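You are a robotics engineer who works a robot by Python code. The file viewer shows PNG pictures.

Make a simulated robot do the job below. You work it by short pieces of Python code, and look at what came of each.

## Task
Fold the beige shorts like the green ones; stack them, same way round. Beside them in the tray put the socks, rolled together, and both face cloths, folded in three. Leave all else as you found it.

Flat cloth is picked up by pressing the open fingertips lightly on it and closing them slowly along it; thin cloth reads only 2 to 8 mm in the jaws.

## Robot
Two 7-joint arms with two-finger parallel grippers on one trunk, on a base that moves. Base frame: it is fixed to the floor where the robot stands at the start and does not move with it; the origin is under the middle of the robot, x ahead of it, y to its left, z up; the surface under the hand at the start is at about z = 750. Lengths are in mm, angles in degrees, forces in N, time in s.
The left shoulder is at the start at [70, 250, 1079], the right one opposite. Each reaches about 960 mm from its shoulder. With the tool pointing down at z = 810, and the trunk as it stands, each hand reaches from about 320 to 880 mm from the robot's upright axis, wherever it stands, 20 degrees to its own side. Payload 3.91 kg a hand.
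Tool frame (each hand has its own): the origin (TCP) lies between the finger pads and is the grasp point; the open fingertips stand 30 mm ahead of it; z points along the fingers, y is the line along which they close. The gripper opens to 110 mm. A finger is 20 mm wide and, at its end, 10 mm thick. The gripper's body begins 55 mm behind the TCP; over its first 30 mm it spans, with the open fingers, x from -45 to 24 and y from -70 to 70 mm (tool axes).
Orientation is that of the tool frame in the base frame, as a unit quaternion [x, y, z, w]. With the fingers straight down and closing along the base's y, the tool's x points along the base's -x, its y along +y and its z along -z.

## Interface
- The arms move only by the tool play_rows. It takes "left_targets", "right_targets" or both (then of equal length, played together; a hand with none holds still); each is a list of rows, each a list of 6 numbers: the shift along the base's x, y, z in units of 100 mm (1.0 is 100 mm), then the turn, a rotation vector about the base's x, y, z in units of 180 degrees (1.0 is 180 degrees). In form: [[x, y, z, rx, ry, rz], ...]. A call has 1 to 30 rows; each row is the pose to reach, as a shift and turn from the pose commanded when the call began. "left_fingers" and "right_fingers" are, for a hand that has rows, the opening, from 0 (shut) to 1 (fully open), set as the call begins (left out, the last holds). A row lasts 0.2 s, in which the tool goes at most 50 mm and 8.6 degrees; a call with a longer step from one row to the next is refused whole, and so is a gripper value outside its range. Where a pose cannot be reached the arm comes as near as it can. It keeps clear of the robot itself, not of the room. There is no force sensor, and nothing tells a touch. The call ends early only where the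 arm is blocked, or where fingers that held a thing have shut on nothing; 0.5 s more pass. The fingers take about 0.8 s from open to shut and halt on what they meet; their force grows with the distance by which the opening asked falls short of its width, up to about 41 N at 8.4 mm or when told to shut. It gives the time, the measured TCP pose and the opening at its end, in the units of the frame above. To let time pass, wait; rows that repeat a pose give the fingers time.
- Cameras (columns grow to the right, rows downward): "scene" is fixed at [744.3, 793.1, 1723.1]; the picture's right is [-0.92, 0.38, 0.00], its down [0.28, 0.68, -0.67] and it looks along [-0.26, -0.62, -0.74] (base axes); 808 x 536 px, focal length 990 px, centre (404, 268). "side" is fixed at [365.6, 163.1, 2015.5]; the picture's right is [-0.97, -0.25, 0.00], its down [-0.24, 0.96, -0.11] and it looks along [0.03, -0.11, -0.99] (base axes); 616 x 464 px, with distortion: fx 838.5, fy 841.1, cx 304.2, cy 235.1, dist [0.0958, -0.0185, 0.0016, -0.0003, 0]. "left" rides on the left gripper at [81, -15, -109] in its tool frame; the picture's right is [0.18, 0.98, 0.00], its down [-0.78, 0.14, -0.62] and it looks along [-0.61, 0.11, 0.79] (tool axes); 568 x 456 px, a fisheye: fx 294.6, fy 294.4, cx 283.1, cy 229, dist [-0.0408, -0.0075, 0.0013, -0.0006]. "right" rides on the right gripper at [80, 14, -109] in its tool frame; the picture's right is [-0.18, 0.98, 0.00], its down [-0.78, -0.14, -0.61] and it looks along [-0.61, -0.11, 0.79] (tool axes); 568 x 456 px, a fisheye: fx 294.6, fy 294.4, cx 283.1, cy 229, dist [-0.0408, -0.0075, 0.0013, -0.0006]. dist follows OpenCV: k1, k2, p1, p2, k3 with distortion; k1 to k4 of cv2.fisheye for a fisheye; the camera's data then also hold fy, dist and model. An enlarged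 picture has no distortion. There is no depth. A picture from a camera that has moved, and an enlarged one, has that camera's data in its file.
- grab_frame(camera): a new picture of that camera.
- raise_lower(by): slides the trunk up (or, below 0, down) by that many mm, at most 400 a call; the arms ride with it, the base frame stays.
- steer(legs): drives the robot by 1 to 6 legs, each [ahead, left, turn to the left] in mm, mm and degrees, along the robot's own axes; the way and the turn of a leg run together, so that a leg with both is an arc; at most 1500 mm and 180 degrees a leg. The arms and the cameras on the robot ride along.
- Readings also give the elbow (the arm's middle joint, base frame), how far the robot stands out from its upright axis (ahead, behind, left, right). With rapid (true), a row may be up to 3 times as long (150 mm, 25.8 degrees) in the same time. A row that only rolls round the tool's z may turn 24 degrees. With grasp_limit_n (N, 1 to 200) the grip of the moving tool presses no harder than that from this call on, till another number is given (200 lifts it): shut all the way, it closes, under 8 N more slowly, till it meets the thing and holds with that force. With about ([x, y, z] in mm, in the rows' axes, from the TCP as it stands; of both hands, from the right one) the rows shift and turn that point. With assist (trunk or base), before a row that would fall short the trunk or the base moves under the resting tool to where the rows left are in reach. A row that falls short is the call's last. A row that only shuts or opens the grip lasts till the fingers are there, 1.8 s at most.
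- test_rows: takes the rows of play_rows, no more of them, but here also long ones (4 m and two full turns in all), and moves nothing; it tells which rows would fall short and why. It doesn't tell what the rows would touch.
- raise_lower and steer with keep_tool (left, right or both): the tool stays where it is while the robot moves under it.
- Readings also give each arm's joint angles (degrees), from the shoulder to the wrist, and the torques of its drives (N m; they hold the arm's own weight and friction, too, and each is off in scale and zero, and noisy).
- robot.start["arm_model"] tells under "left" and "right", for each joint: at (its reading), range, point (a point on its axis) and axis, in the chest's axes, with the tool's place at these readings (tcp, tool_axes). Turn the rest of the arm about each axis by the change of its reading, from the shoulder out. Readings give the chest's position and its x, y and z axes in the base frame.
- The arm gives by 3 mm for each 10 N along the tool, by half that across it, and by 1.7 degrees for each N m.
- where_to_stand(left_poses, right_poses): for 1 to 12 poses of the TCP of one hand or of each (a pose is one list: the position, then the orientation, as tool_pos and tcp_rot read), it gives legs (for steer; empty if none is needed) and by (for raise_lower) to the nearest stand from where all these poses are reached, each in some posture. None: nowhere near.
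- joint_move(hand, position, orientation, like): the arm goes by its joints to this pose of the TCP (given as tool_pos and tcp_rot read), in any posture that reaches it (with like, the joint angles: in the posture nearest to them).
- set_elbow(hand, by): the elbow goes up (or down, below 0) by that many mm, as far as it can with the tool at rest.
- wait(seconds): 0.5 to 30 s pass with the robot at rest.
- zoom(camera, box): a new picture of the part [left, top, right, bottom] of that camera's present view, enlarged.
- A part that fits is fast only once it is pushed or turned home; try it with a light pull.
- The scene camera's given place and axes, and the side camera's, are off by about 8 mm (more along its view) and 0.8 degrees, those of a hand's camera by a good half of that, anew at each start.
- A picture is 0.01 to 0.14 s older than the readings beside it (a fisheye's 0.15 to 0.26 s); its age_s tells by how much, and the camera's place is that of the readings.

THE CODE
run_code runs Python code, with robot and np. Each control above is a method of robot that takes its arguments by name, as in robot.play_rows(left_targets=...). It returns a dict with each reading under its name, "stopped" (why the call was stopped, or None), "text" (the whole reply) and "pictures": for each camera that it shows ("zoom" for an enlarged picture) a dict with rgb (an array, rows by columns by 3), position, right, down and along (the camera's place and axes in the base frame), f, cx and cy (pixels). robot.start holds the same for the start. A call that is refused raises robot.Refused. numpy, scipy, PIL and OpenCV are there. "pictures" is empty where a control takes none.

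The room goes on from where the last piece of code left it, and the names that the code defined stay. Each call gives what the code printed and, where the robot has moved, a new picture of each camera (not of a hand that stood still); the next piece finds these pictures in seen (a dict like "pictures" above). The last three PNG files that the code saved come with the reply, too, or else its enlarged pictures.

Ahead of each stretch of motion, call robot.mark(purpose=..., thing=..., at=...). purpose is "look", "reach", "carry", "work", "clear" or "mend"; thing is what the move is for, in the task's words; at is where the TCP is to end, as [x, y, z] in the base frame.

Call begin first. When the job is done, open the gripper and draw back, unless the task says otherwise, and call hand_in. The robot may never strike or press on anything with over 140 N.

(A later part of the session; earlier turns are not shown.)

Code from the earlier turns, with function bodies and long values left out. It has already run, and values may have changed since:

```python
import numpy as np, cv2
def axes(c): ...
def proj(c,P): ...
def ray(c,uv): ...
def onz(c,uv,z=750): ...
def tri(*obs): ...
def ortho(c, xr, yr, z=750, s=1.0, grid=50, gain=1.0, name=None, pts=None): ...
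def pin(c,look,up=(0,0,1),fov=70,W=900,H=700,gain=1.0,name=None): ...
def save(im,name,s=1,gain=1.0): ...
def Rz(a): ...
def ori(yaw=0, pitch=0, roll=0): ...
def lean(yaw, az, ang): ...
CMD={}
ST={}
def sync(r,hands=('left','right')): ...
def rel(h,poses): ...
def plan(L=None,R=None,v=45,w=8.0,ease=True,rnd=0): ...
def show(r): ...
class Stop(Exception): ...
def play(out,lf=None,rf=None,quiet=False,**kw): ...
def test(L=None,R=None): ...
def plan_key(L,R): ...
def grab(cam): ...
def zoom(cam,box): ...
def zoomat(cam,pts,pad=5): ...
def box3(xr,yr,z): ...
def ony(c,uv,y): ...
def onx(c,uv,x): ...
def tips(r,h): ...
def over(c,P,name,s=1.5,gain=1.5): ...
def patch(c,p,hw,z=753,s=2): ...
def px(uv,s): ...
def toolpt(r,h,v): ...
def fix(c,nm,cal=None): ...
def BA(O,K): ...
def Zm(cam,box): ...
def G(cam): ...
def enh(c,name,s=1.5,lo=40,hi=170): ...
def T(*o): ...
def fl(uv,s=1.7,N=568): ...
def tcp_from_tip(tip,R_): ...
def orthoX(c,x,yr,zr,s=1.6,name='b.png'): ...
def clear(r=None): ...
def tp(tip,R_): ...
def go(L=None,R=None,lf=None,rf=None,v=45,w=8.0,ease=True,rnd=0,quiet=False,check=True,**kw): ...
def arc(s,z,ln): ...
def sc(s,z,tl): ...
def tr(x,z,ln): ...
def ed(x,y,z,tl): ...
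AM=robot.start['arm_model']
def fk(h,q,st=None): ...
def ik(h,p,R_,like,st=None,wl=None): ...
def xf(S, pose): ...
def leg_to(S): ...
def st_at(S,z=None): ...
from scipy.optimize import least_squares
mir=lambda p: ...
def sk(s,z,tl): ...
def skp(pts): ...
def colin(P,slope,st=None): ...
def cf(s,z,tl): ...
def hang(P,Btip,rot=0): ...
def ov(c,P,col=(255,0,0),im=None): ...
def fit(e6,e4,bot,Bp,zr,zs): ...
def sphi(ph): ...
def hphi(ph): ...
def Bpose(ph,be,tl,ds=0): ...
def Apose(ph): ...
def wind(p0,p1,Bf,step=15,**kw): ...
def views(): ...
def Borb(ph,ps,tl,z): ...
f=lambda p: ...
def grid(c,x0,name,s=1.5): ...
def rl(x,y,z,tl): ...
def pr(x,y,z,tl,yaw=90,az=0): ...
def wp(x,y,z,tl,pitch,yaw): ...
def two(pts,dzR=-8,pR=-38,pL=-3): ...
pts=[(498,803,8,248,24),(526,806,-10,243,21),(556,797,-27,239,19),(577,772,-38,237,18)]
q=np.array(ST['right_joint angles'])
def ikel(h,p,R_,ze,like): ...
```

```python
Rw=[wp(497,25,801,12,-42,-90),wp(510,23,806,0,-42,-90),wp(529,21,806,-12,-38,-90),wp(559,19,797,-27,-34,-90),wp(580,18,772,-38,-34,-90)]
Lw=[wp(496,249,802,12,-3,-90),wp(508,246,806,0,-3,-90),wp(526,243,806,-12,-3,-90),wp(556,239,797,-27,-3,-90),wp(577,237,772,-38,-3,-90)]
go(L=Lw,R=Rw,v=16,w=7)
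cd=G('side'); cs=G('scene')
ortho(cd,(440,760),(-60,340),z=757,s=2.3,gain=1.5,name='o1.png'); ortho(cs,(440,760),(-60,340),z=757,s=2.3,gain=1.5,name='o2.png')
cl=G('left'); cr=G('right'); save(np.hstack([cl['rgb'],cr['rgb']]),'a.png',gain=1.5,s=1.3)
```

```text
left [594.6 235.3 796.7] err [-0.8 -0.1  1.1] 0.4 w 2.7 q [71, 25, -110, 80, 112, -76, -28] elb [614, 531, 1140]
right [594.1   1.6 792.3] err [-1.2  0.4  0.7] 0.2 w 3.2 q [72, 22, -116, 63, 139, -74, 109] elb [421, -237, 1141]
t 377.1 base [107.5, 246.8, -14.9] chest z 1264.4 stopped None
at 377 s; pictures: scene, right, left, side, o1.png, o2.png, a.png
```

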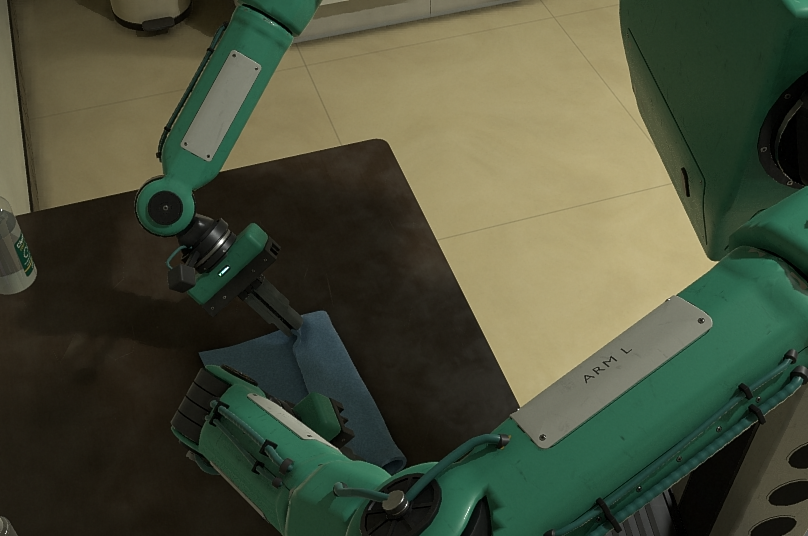

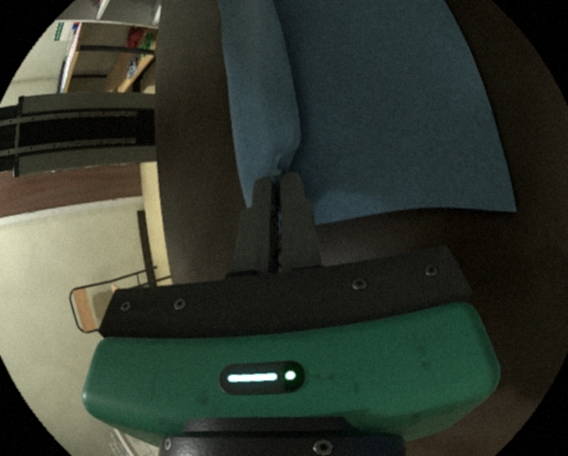

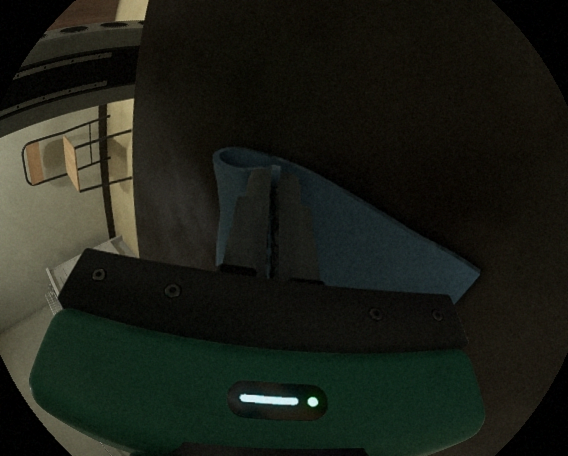

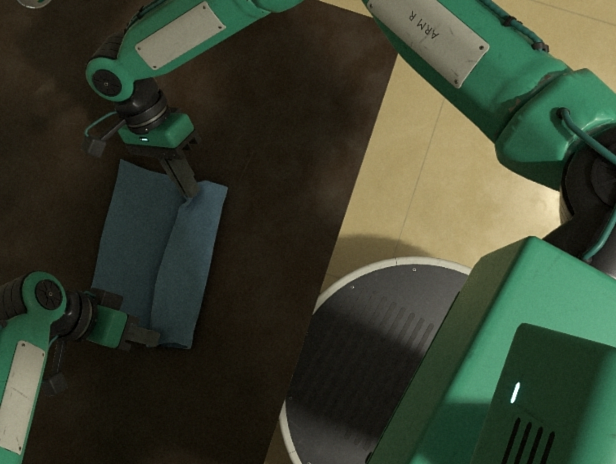

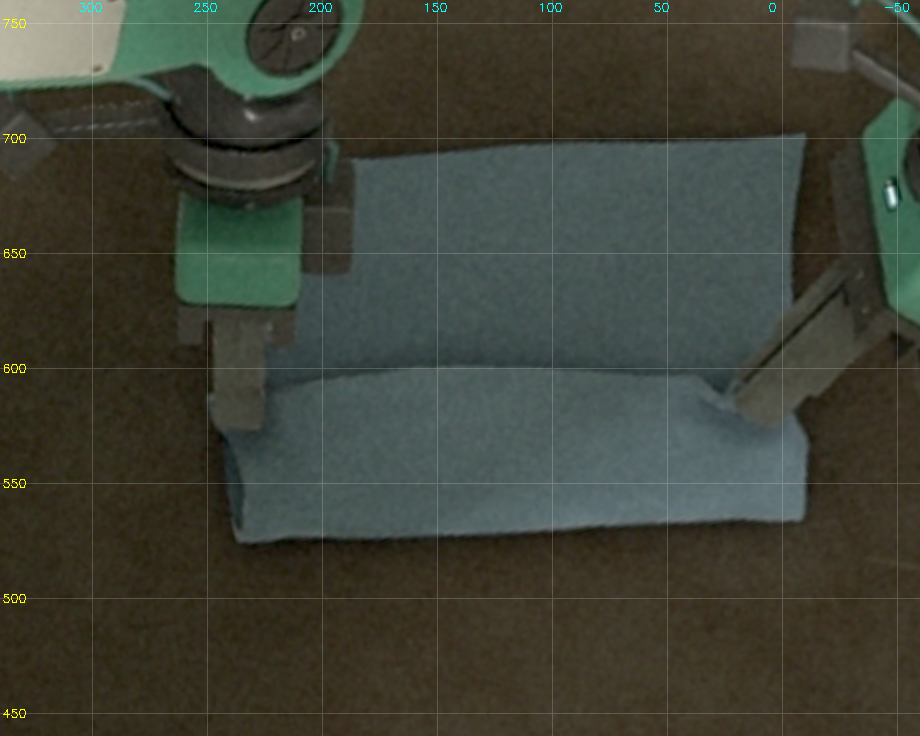

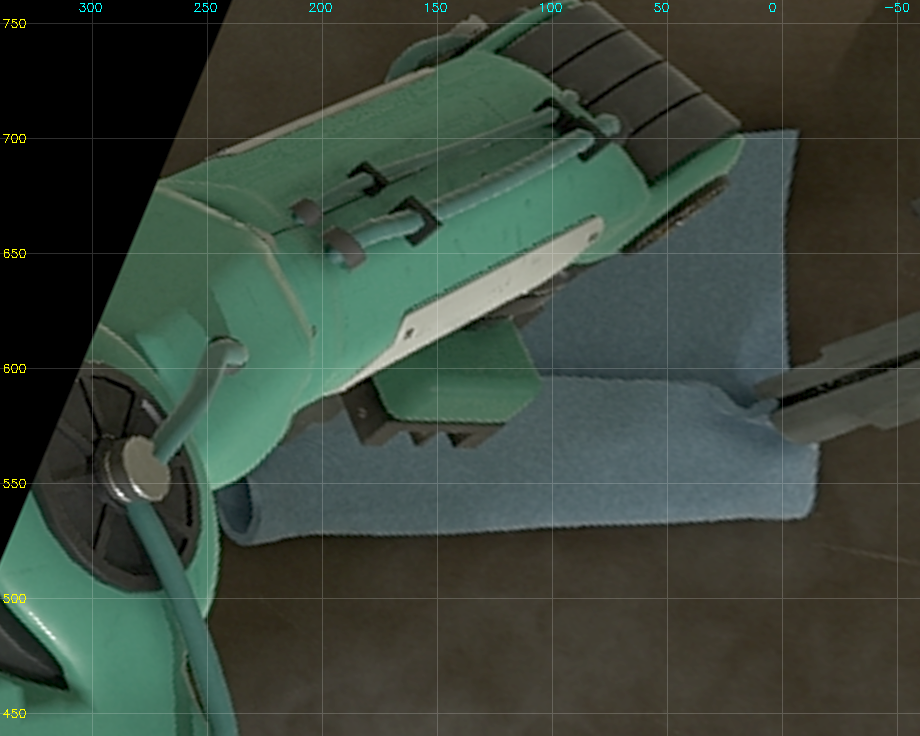

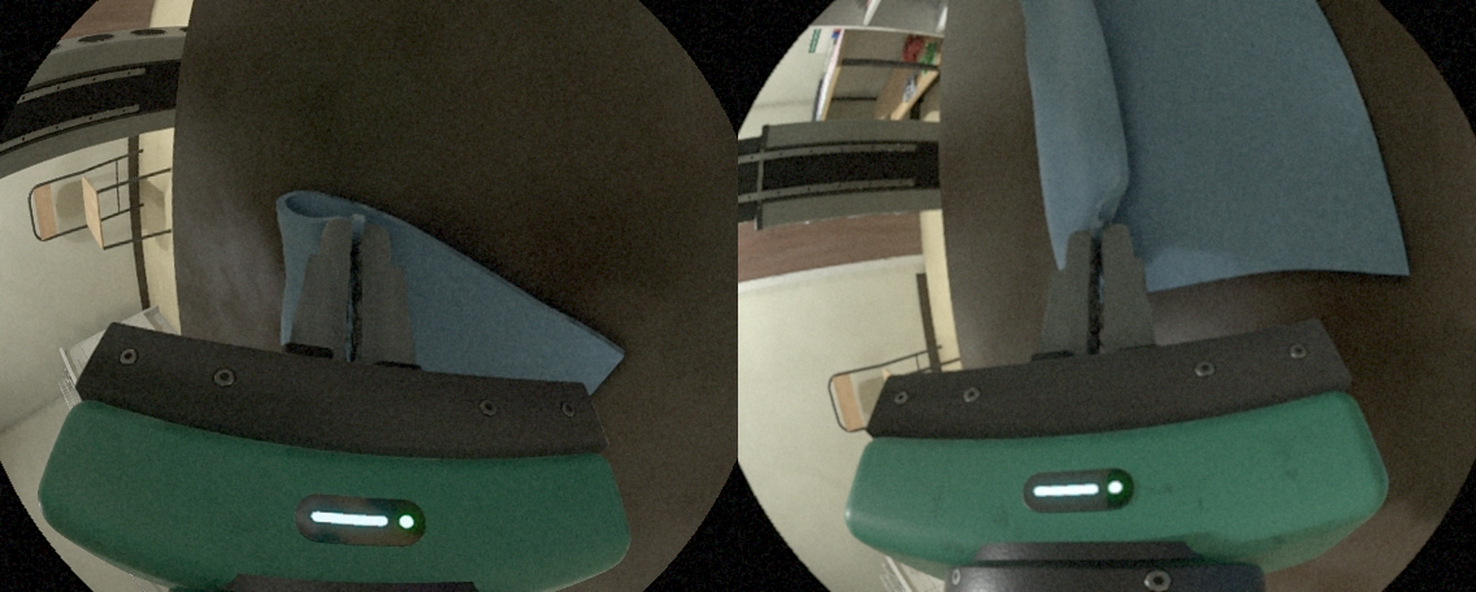

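```python
go(L=[wp(579,237,767,-38,-3,-90)],R=[wp(587,18,768,-36,-32,-90)],v=8,quiet=True)
robot.mark(purpose='clear',thing='blue face cloth, first fold',at=[640,128,840])
go(L=[CMD['left']],R=[CMD['right']],lf=0.125,rf=0.125,quiet=True)
go(L=[wp(603,238,781,-38,-3,-90),wp(670,228,815,-12,0,-90)],R=[wp(610,4,782,-36,-32,-90),wp(680,2,815,-12,-5,-90)],v=[14,30],rnd=1)
cd=G('side'); cs=G('scene')
ortho(cd,(440,760),(-60,340),z=757,s=2.3,gain=1.5,name='o1.png')
cl=G('left'); cr=G('right'); save(np.hstack([cl['rgb'],cr['rgb']]),'a.png',gain=1.5,s=1.3)
save(np.hstack([ortho(cl,(480,740),(130,300),z=754,s=3,gain=1.5),ortho(cr,(480,740),(-60,110),z=754,s=3,gain=1.5)]),'o2.png')
```

```text
left [676.2 227.9 845.3] err [-0.  -0.1  1. ] 0.1 w 13.6 q [82, 28, -113, 89, 95, -66, -17] elb [626, 548, 1203]
right [ 6.861e+02 -4.000e-01  8.449e+02] err [-0.1  0.2  0.7] 0.3 w 14.1 q [88, 15, -124, 71, 113, -63, 123] elb [467, -197, 1235]
t 380.5 base [107.5, 246.8, -14.9] chest z 1263.2 stopped None
at 380 s; pictures: scene, right, left, side, o1.png, a.png, o2.png
```

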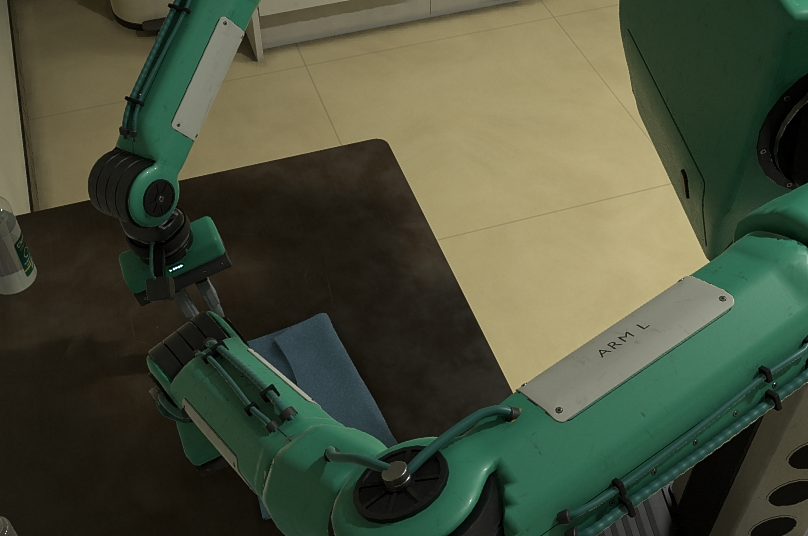

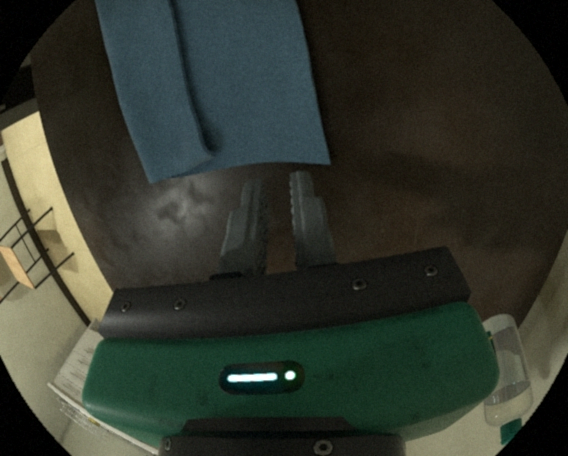

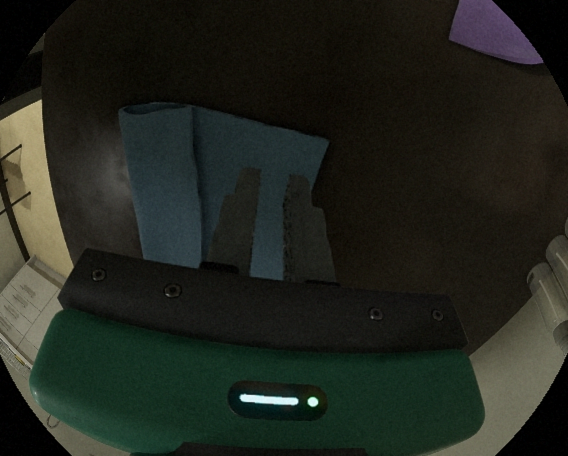

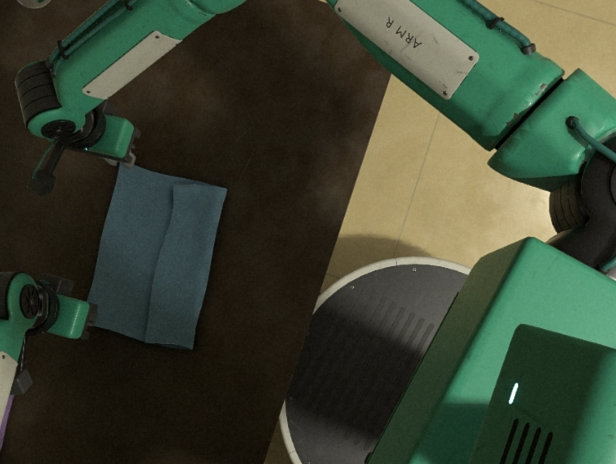

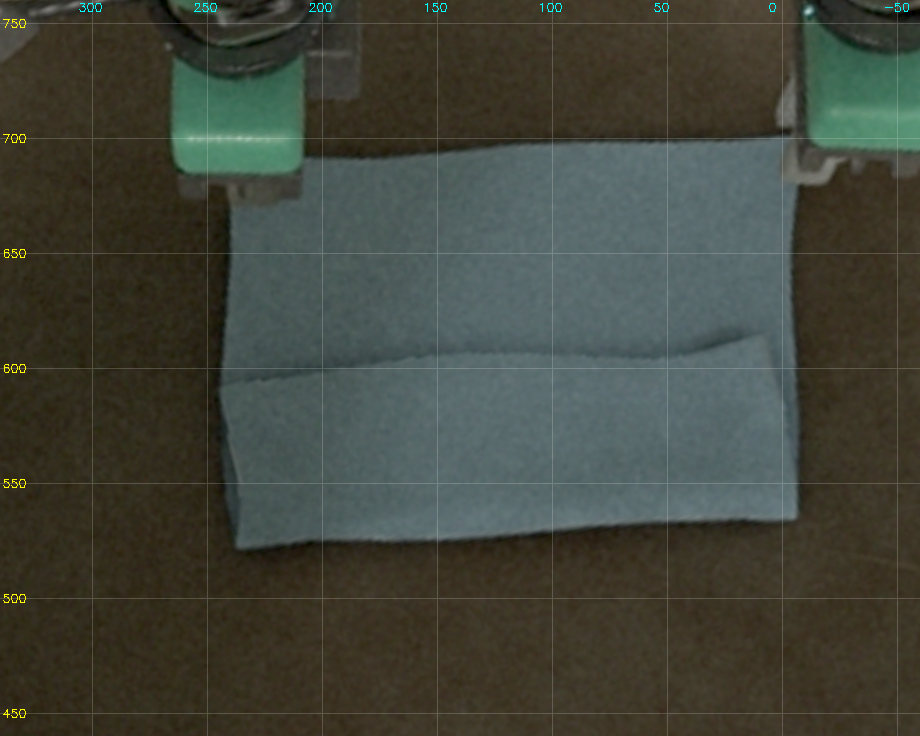

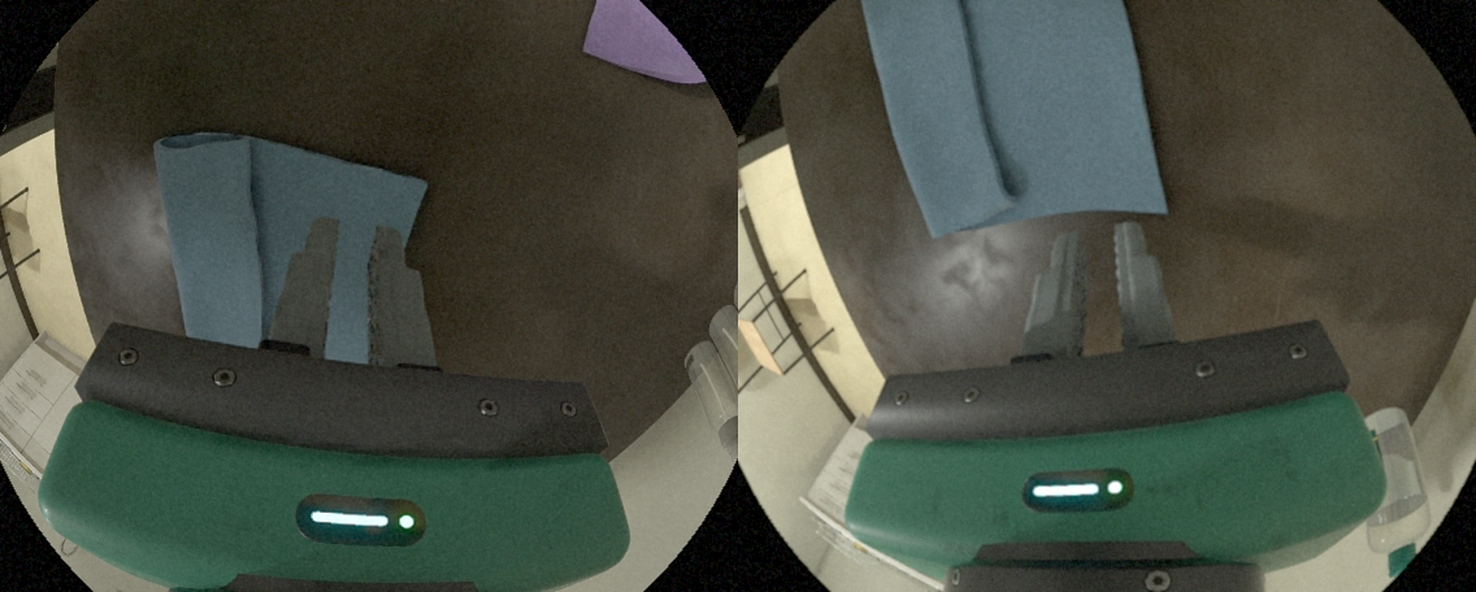

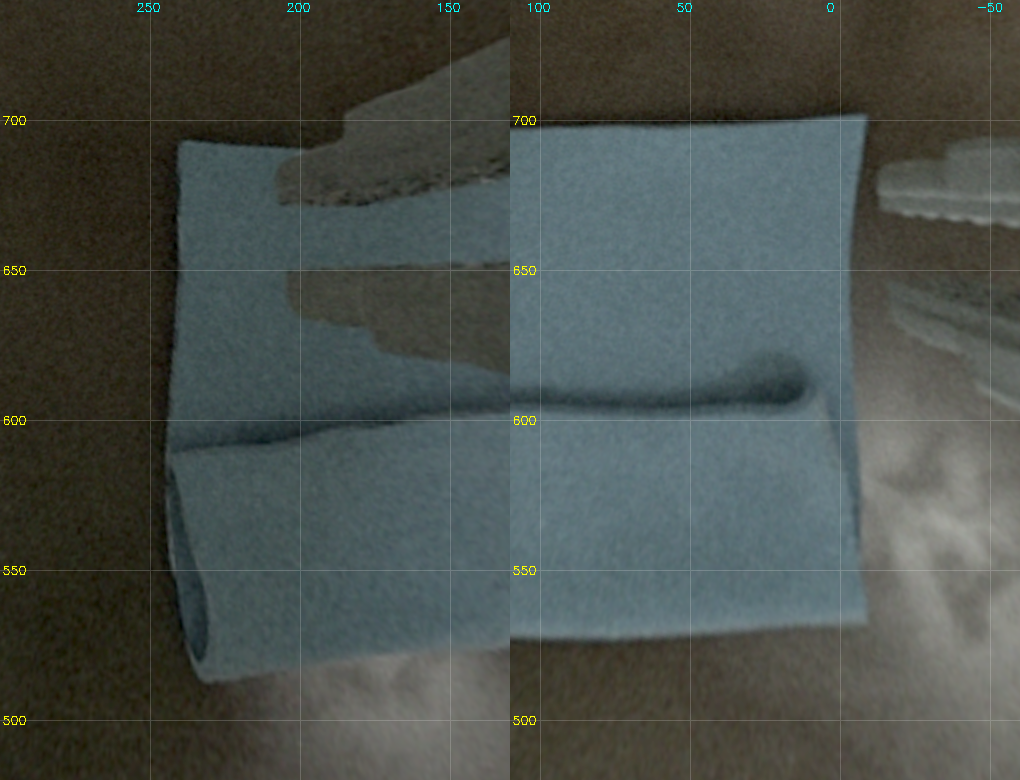

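```python
xl,xr,yl_,yr_=689,698,227,4
def fp(dx,z,tl,dyl=0,dyr=0,xl_=None,xr_=None): return wp((xl_ or xl)+dx,yl_+dyl,z+1,tl,0,-88),wp((xr_ or xr)+dx,yr_+dyr,z,tl,0,-88)
def LR(ps): return dict(L=[p[0] for p in ps],R=[p[1] for p in ps])
arc=[fp(-22,775,-12),fp(-42,808,-8),fp(-80,826,5),fp(-118,815,22),fp(-141,783,38)]
out=plan(**LR([fp(0,751,-4)]+arc),v=30); N=len(out['left']); idx=np.linspace(0,N-1,min(N,30)).round().astype(int)
t=robot.test_rows(**{h+'_targets':rel(h,[ps[i] for i in idx]) for h,ps in out.items()}); print(t['text'][:400])
if 'every row' in t['text']:
    robot.mark(purpose='reach',thing='blue face cloth, far corners',at=[693,115,781])
    go(**LR([fp(0,785,-4),fp(0,751,-4)]),lf=0.34,rf=0.34,v=[25,14])
    robot.mark(purpose='work',thing='blue face cloth: fold the far third',at=[540,115,805])
    go(**LR([fp(-4,751,-5),fp(-8,751,-6),fp(-12,751,-8),fp(-15,751,-10),fp(-17,751.5,-12)]),lf=0,rf=0,v=5,w=3,ease=False,grasp_limit_n=35)
    go(**LR(arc[:3]),v=18,w=7,rnd=1)
    cl=G('left'); cr=G('right'); save(np.hstack([cl['rgb'],cr['rgb']]),'a.png',gain=1.5,s=1.3)
    cd=G('side'); ortho(cd,(440,760),(-60,340),z=757,s=2.3,gain=1.5,name='o1.png')
```

```text
every row is in reach
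left [691.1 227.2 783. ] err [0.  0.2 1.1] 0.2 w 37.7 q [78, 26, -117, 85, 85, -58, -11] elb [625, 530, 1177]
right [699.3   4.5 781.3] err [-0.8  0.5  0.4] 0.2 w 37.2 q [81, 12, -125, 67, 100, -56, 127] elb [472, -176, 1194]
t 382.0 base [107.5, 246.8, -14.9] chest z 1263.6 stopped None
left [678.1 226.9 783. ] err [-0.1 -0.1  1.2] 0.5 w 3.6 q [76, 26, -114, 82, 93, -62, -18] elb [622, 531, 1165]
right [685.9   4.4 782.2] err [-1.3  0.4  1.4] 0.5 w 2.4 q [80, 11, -123, 63, 105, -64, 122] elb [472, -170, 1184]
t 383.3 base [107.5, 246.8, -14.9] chest z 1263.6 stopped None
left [606.1 227.1 857.6] err [-0.3  0.1  0.7] 0.6 w 3.5 q [85, 29, -120, 110, 68, -62, 15] elb [629, 550, 1229]
right [614.    4.  856.8] err [-1.4  0.   0.9] 0.3 w 1.8 q [89, 25, -123, 99, 78, -55, 152] elb [429, -258, 1250]
t 385.4 base [107.5, 246.8, -14.9] chest z 1268.6 stopped None
at 385 s; pictures: scene, right, left, side, a.png, o1.png
```

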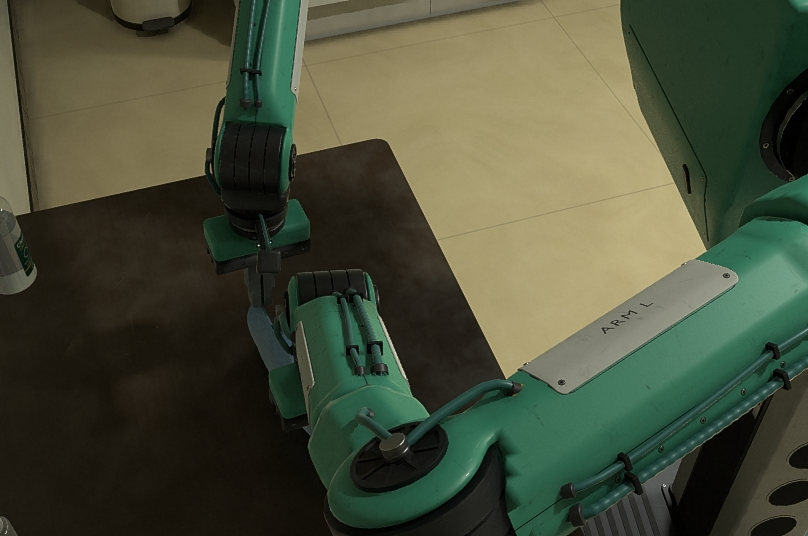

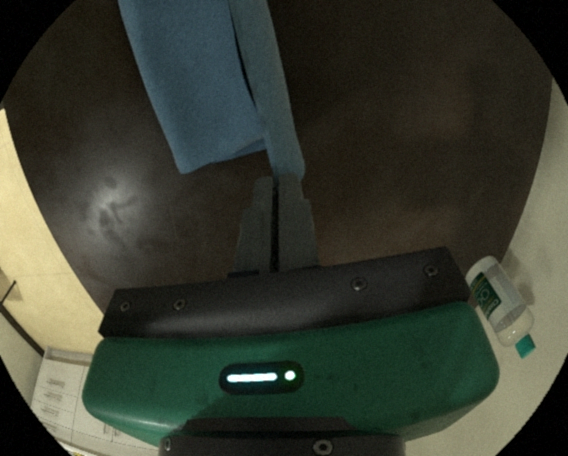

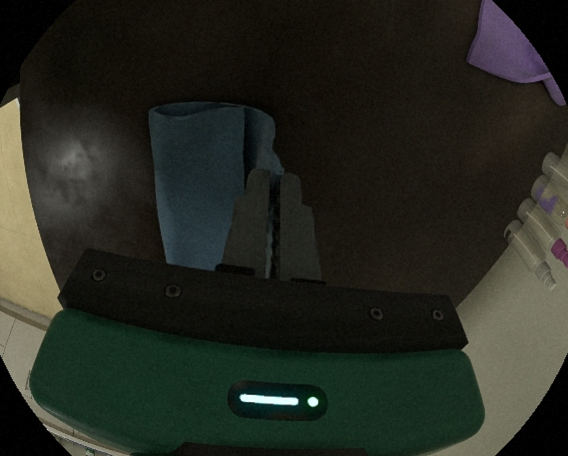

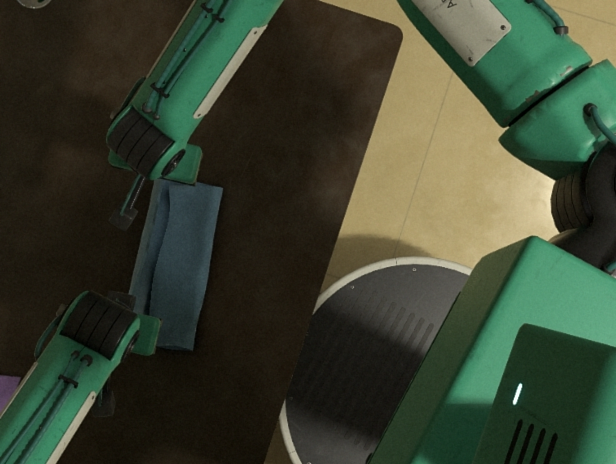

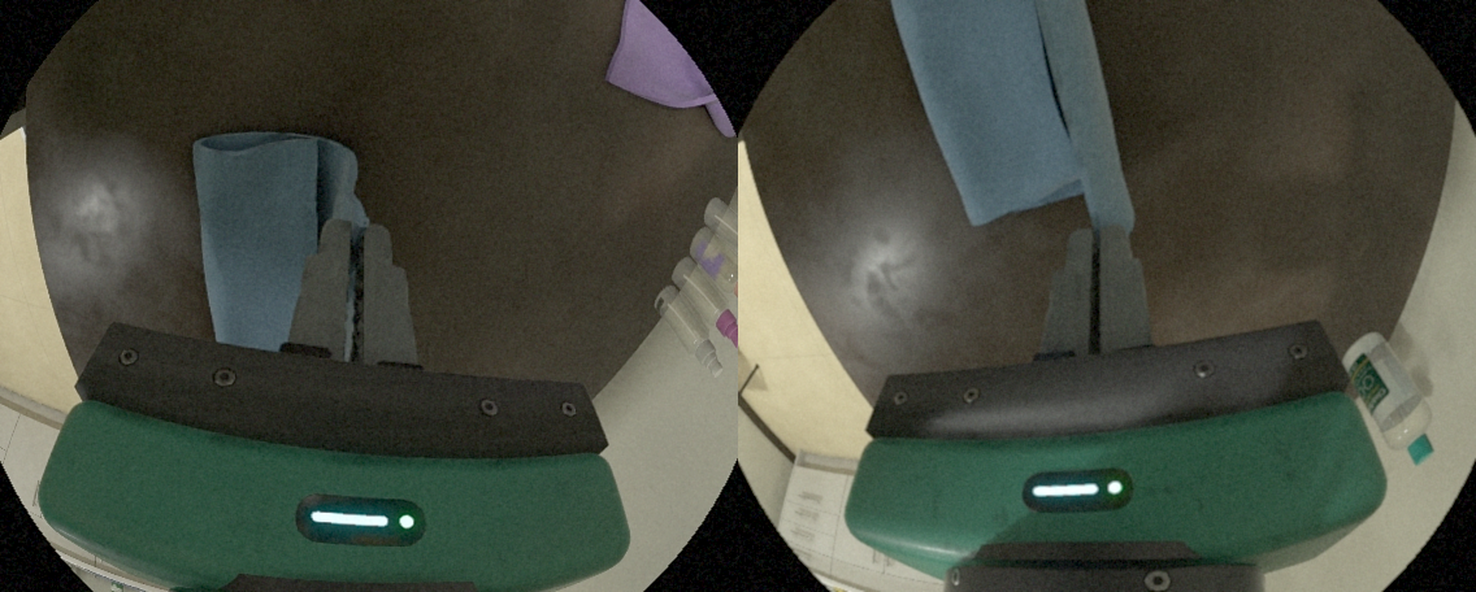

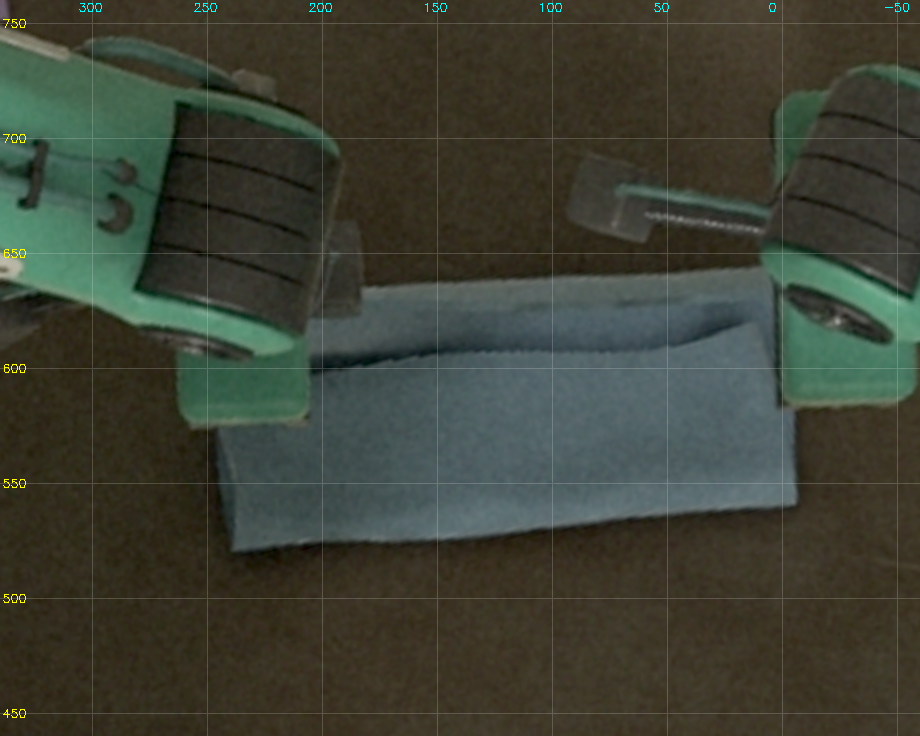

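```python
import inspect
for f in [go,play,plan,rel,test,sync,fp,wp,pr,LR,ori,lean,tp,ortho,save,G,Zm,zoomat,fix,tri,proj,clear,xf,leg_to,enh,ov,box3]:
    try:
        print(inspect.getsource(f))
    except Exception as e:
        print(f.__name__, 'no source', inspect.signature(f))
print(CMD)
print(arc)
c=G('side'); ortho(c,(450,760),(-60,300),z=755,s=2.5,name='o1.png')
c2=G('scene'); save(c2,'sc.png',s=1.5)
```

```text
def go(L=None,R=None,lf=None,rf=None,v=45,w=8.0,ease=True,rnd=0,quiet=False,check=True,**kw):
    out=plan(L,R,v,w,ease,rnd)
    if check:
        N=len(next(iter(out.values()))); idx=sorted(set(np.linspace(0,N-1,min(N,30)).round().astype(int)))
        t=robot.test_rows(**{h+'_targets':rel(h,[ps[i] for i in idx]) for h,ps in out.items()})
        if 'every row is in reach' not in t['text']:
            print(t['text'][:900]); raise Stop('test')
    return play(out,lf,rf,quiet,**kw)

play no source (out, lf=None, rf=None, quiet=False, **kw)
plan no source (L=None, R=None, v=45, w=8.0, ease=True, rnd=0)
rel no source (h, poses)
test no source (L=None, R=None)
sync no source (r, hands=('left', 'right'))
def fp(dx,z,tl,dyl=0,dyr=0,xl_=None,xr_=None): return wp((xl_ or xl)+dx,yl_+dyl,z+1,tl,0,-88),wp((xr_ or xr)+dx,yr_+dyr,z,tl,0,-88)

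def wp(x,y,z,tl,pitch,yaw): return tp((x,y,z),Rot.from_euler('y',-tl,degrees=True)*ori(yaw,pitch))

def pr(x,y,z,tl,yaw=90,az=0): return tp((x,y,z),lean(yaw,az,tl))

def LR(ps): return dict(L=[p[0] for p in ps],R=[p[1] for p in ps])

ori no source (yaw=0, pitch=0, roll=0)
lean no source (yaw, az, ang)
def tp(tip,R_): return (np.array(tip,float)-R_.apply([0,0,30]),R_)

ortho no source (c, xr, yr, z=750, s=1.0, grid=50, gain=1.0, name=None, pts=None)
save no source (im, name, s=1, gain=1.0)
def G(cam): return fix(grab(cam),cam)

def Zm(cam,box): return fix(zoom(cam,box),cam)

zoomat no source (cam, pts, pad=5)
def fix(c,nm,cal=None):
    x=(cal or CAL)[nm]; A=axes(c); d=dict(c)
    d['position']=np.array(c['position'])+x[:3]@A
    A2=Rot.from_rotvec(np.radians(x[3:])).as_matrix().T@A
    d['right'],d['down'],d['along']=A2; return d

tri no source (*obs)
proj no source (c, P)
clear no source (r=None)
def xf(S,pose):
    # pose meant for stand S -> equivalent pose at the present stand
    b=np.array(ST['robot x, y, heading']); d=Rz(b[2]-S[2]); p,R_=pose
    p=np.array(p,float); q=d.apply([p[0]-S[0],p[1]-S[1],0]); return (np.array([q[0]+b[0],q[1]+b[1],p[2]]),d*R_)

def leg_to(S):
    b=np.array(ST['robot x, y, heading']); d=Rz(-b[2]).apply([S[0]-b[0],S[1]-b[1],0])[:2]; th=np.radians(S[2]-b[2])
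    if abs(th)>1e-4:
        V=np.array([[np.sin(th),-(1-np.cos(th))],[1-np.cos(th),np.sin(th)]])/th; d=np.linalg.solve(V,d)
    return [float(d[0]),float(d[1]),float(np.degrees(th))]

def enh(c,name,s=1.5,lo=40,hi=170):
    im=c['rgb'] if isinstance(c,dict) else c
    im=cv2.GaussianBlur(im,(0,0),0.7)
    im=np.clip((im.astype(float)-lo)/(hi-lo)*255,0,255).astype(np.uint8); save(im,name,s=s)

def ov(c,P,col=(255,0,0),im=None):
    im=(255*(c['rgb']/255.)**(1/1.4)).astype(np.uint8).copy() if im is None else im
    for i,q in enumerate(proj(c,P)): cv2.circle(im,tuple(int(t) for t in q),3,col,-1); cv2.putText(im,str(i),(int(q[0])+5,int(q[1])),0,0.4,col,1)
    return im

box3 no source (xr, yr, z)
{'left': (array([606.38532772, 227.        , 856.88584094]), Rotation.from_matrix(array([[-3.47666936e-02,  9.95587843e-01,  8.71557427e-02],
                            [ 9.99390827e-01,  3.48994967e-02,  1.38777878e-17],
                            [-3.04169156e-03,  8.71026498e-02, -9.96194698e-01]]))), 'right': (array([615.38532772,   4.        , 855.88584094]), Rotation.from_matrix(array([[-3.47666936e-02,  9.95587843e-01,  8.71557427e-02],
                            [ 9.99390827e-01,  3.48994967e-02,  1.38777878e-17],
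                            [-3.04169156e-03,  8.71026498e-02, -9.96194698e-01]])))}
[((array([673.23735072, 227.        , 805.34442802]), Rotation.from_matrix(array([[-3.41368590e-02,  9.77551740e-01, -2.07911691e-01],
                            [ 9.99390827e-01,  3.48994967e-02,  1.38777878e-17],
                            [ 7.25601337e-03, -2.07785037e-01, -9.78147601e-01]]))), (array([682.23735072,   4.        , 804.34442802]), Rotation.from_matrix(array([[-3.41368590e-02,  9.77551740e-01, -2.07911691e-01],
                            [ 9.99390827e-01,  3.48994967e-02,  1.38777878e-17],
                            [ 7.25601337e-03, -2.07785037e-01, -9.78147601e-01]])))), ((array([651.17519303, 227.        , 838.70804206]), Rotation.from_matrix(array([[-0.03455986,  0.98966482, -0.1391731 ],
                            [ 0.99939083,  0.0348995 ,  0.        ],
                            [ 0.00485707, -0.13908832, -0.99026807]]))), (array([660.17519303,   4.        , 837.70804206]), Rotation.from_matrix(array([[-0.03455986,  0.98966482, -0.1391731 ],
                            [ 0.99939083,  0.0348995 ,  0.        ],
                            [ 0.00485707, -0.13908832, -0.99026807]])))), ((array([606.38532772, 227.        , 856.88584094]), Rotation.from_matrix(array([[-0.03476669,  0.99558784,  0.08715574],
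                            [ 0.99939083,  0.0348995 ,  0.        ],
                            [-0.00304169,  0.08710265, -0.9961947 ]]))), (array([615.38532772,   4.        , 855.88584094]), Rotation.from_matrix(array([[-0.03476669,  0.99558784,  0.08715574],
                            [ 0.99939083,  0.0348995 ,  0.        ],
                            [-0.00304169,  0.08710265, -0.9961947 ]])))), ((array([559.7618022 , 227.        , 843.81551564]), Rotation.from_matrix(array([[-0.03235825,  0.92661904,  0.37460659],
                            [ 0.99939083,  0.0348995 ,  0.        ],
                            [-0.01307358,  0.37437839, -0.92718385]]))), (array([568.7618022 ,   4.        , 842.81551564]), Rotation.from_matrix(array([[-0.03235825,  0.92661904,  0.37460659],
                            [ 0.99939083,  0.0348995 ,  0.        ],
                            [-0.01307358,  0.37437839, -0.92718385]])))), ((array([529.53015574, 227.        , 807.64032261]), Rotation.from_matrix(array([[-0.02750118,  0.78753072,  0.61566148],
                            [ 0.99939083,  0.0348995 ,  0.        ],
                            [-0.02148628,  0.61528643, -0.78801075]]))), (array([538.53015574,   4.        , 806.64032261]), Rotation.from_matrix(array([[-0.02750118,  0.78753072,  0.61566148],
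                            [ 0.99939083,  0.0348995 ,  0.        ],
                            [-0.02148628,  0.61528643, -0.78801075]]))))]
at 385 s; pictures: o1.png, sc.png
```

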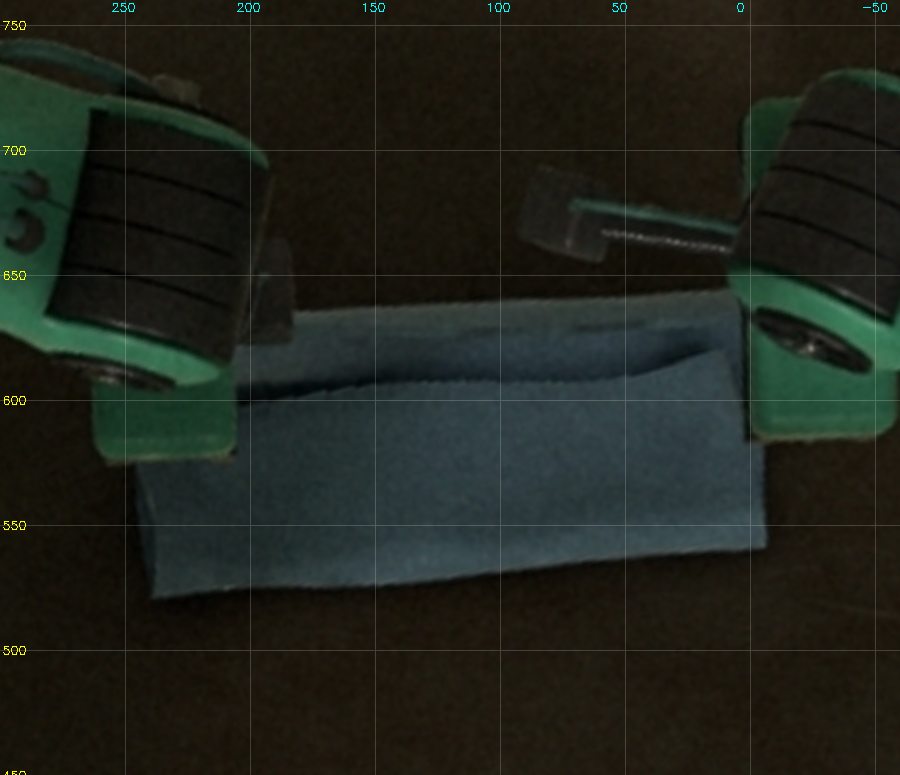

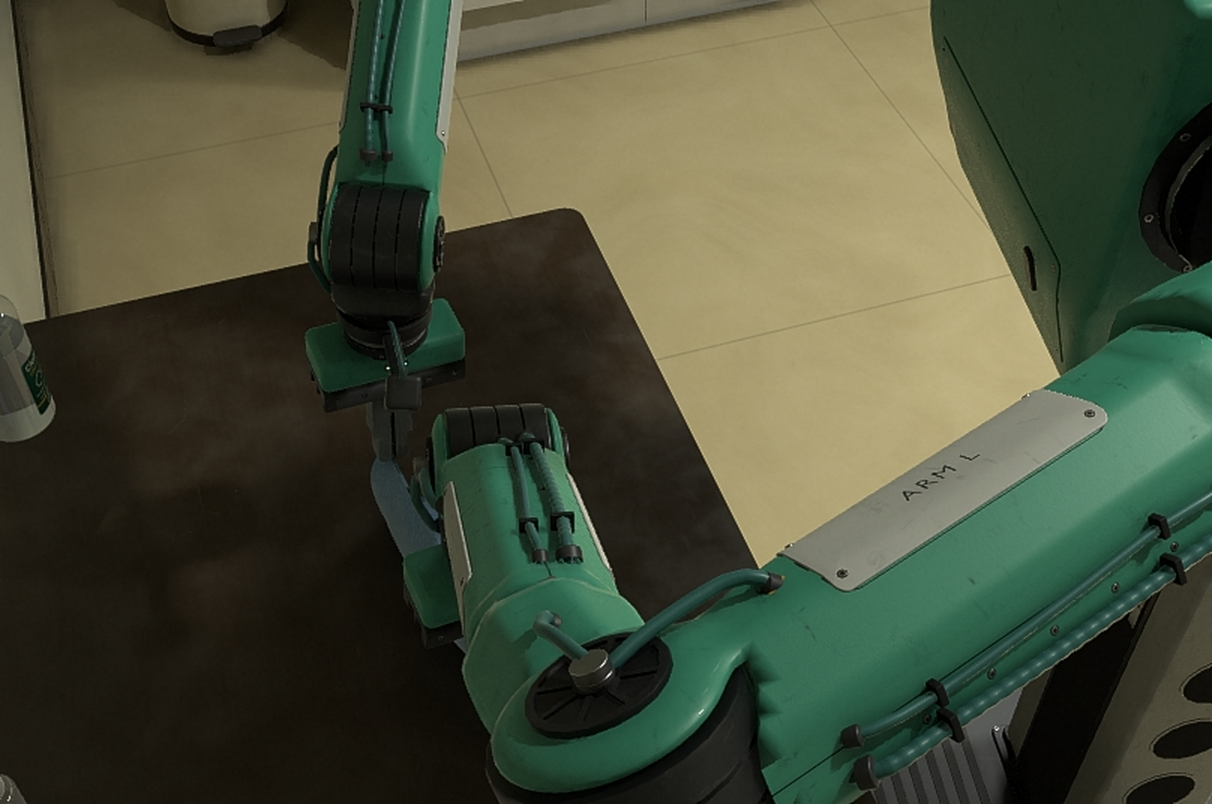

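```python
cl=G('left'); cr=G('right'); save(cl,'l.png',s=1.6,gain=1.4); save(cr,'r.png',s=1.6,gain=1.4)
print(ST)
```

```text
{'stopped': None, 'text': "t: 385.4\nleft_tool_pos: [606.1, 227.1, 857.6]\nleft_tcp_rot: [0.693, 0.72, 0.026, 0.03]\nleft_gripper_width: 3.5\nleft_joint angles: [85.2, 28.8, -119.7, 109.6, 68.4, -62.5, 15.4]\nleft_joint torques: [23.1, -0.77, 7.6, 2.41, 0.13, -0.21, 0.14]\nleft_elbow: [629.0, 549.9, 1229.1]\nright_tool_pos: [614.0, 4.0, 856.8]\nright_tcp_rot: [0.693, 0.719, 0.029, 0.029]\nright_gripper_width: 1.8\nright_joint angles: [88.7, 25.2, -122.8, 99.0, 77.5, -55.2, 152.4]\nright_joint torques: [37.03, -2.84, 5.33, 1.12, -0.3, 0.53, 0.19]\nright_elbow: [429.0, -257.9, 1250.0]\nleft joints allow a turn about the tool's z of: [190.0, -210.0]\nright joints allow a turn about the tool's z of: [20.0, -320.0]\ntrunk travel left (down, up): [-699.0, 241.0]\nrobot x, y, heading: [107.5, 246.8, -14.9]\nstands out: [610.0, 290.0, 510.0, 490.0]\nchest position: [112.4, 243.4, 1268.6]\nchest axes: [[0.9674, -0.2532, -0.004], [0.2532, 0.9674, 0.0001], [0.0039, -0.0011, 1.0]]", 't': 385.4, 'left_tool_pos': [606.1, 227.1, 857.6], 'left_tcp_rot': [0.693, 0.72, 0.026, 0.03], 'left_gripper_width': 3.5, 'left_joint angles': [85.2, 28.8, -119.7, 109.6, 68.4, -62.5, 15.4], 'left_joint torques': [23.1, -0.77, 7.6, 2.41, 0.13, -0.21, 0.14], 'left_elbow': [629.0, 549.9, 1229.1], 'right_tool_pos': [614.0, 4.0, 856.8], 'right_tcp_rot': [0.693, 0.719, 0.029, 0.029], 'right_gripper_width': 1.8, 'right_joint angles': [88.7, 25.2, -122.8, 99.0, 77.5, -55.2, 152.4], 'right_joint torques': [37.03, -2.84, 5.33, 1.12, -0.3, 0.53, 0.19], 'right_elbow': [429.0, -257.9, 1250.0], 'trunk travel left (down, up)': [-699.0, 241.0], 'robot x, y, heading': [107.5, 246.8, -14.9], 'stands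 out': [610.0, 290.0, 510.0, 490.0], 'chest position': [112.4, 243.4, 1268.6], 'chest axes': [[0.9674, -0.2532, -0.004], [0.2532, 0.9674, 0.0001], [0.0039, -0.0011, 1.0]], 'arm_model': {'left': {'at': [105.47, 61.13, -94.16, 103.23, 99.36, -97.17, 42.63], 'range': [[-66.0, 170.0], [-23.0, 147.0], [-147.0, 147.0], [2.0, 144.0], [-164.0, 164.0], [-115.0, 115.0], [-172.0, 172.0]], 'point': [[65.9, 173.6, 0.7], [65.9, 249.2, 0.8], [121.7, 354.2, 16.5], [269.1, 589.8, 56.6], [368.7, 525.4, 75.5], [552.7, 357.0, 108.5], [553.1, 356.9, 53.5]], 'axis': [[0.0, -1.0, -0.0008], [-0.2704, -0.0007, 0.9628], [-0.4649, -0.8756, -0.1312], [0.2085, 0.0358, -0.9774], [-0.7312, 0.6693, -0.1315], [-0.6748, -0.738, -0.0045], [-0.0081, 0.0012, 1.0]], 'slides': [False, False, False, False, False, False, False], 'tcp': [554.2, 356.7, -81.5], 'tool_axes': [[-1.0, -0.0033, -0.0081], [-0.0033, 1.0, -0.0012], [0.0081, -0.0012, -1.0]]}, 'right': {'at': [101.38, 36.53, -83.95, 114.03, -76.08, 97.8, -100.98], 'range': [[-66.0, 170.0], [-23.0, 147.0], [-147.0, 147.0], [2.0, 144.0], [-164.0, 164.0], [-115.0, 115.0], [-172.0, 172.0]], 'point': [[65.9, -175.2, 0.4], [65.9, -250.8, 0.4], [160.4, -322.3, 19.7], [392.0, -473.0, 69.3], [433.3, -362.3, 90.4], [481.1, -117.7, 125.1], [481.1, -117.6, 70.1]], 'axis': [[0.0, -1.0, -0.0008], [0.2011, 0.0008, -0.9796], [0.7871, -0.5954, 0.1611], [-0.2614, -0.0854, 0.9614], [0.1897, 0.9721, 0.138], [-0.9815, 0.1915, 0.0003], [0.0001, 0.0023, -1.0]], 'slides': [False, False, False, False, False, False, False], 'tcp': [481.1, -117.2, -64.9], 'tool_axes': [[-1.0, 0.001, -0.0001], [0.001, 1.0, 0.0023], [0.0001, 0.0023, -1.0]]}}, "left joints allow a turn about the tool's z of": [190.0, -210.0], "right joints allow a turn about the tool's z of": [20.0, -320.0], 'right hand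 out of reach, approached as far as the arm can': 'row 5 (row 5: joint 4 at its end (1 is at the shoulder); short by 23.0 mm and 4.0 degrees)'}
at 385 s; pictures: l.png, r.png
```

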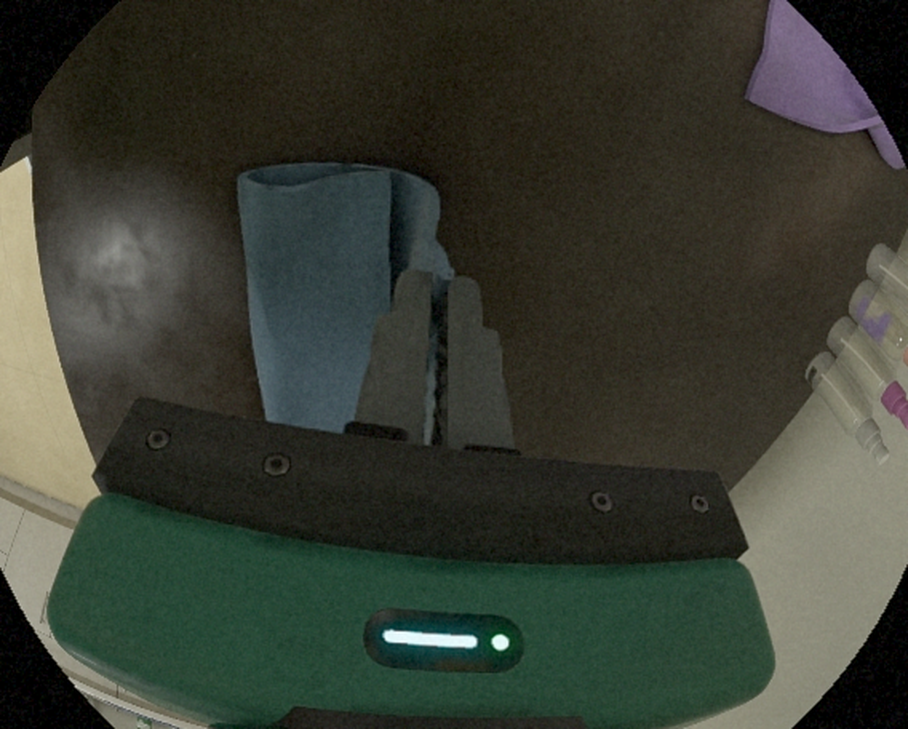

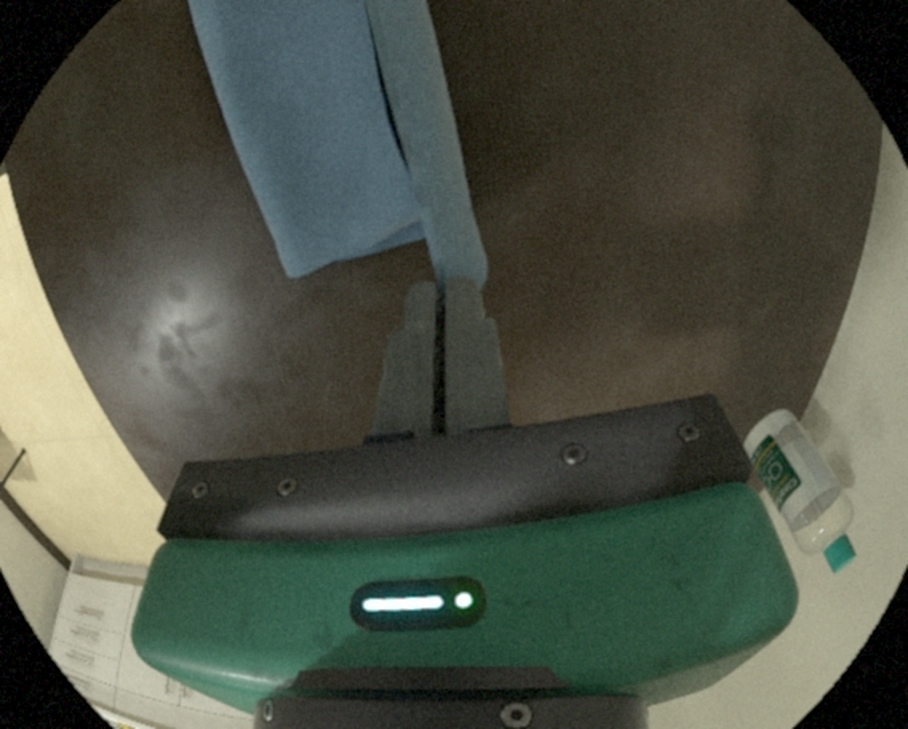

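```python
robot.mark(purpose='work',thing='blue face cloth',at=[530,227,808])
r=go(**LR(arc[3:]),v=18,w=7)
c=G('side'); ortho(c,(450,760),(-60,300),z=760,s=2.5,name='o1.png')
cl=G('left'); cr=G('right'); save(cl,'l.png',s=1.6,gain=1.4); save(cr,'r.png',s=1.6,gain=1.4)
```

```text
left [583.  227.6 850.3] err [53.5  0.6 42.7] 24.7 w 3.5 q [84, 27, -122, 115, 54, -67, 29] elb [630, 536, 1220]
right [591.2   4.4 849.7] err [52.7  0.4 43.1] 24.7 w 0.0 q [84, 30, -120, 107, 59, -56, 164] elb [404, -284, 1222]
t 386.4 base [107.5, 246.8, -14.9] chest z 1268.5 stopped stopped in row 3 (right hand): the held thing left the tool; the commanded pose is now the measured one
t: 386.4
left_tool_pos: [583.0, 227.6, 850.3]
left_tcp_rot: [0.689, 0.715, 0.081, 0.083]
left_gripper_width: 3.5
left_joint angles: [83.9, 26.7, -122.2, 115.3, 54.3, -67.1, 28.6]
left_joint torques: [22.38, 0.06, 6.91, 3.01, 0.03, -0.1, 0.13]
left_elbow: [629.8, 536.2, 1220.2]
right_tool_pos: [591.2, 4.4, 849.7]
right_tcp_rot: [0.69, 0.715, 0.081, 0.083]
right_gripper_width: 0.0
right_joint angles: [84.0, 30.3, -119.6, 107.1, 58.7, -56.5, 163.5]
right_joint torques: [34.12, -2.68, 5.4, 2.48, -0.34, 0.65, 0.15]
right_elbow: [404.1, -284.0, 1222.1]
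left joints allow a turn about the tool's z of: [210.0, -230.0]
right joints allow a turn about the tool's z of: [80.0, -350.0]
trunk travel left (
Traceback (most recent call last):
  File "code165", line 2, in <module>
    r=go(**LR(arc[3:]),v=18,w=7)
  File "code63", line 9, in go
    return play(out,lf,rf,quiet,**kw)
Stop: stopped in row 3 (right hand): the held thing left the tool; the commanded pose is now the measured one
at 386 s; pictures: scene, right, left, side
```

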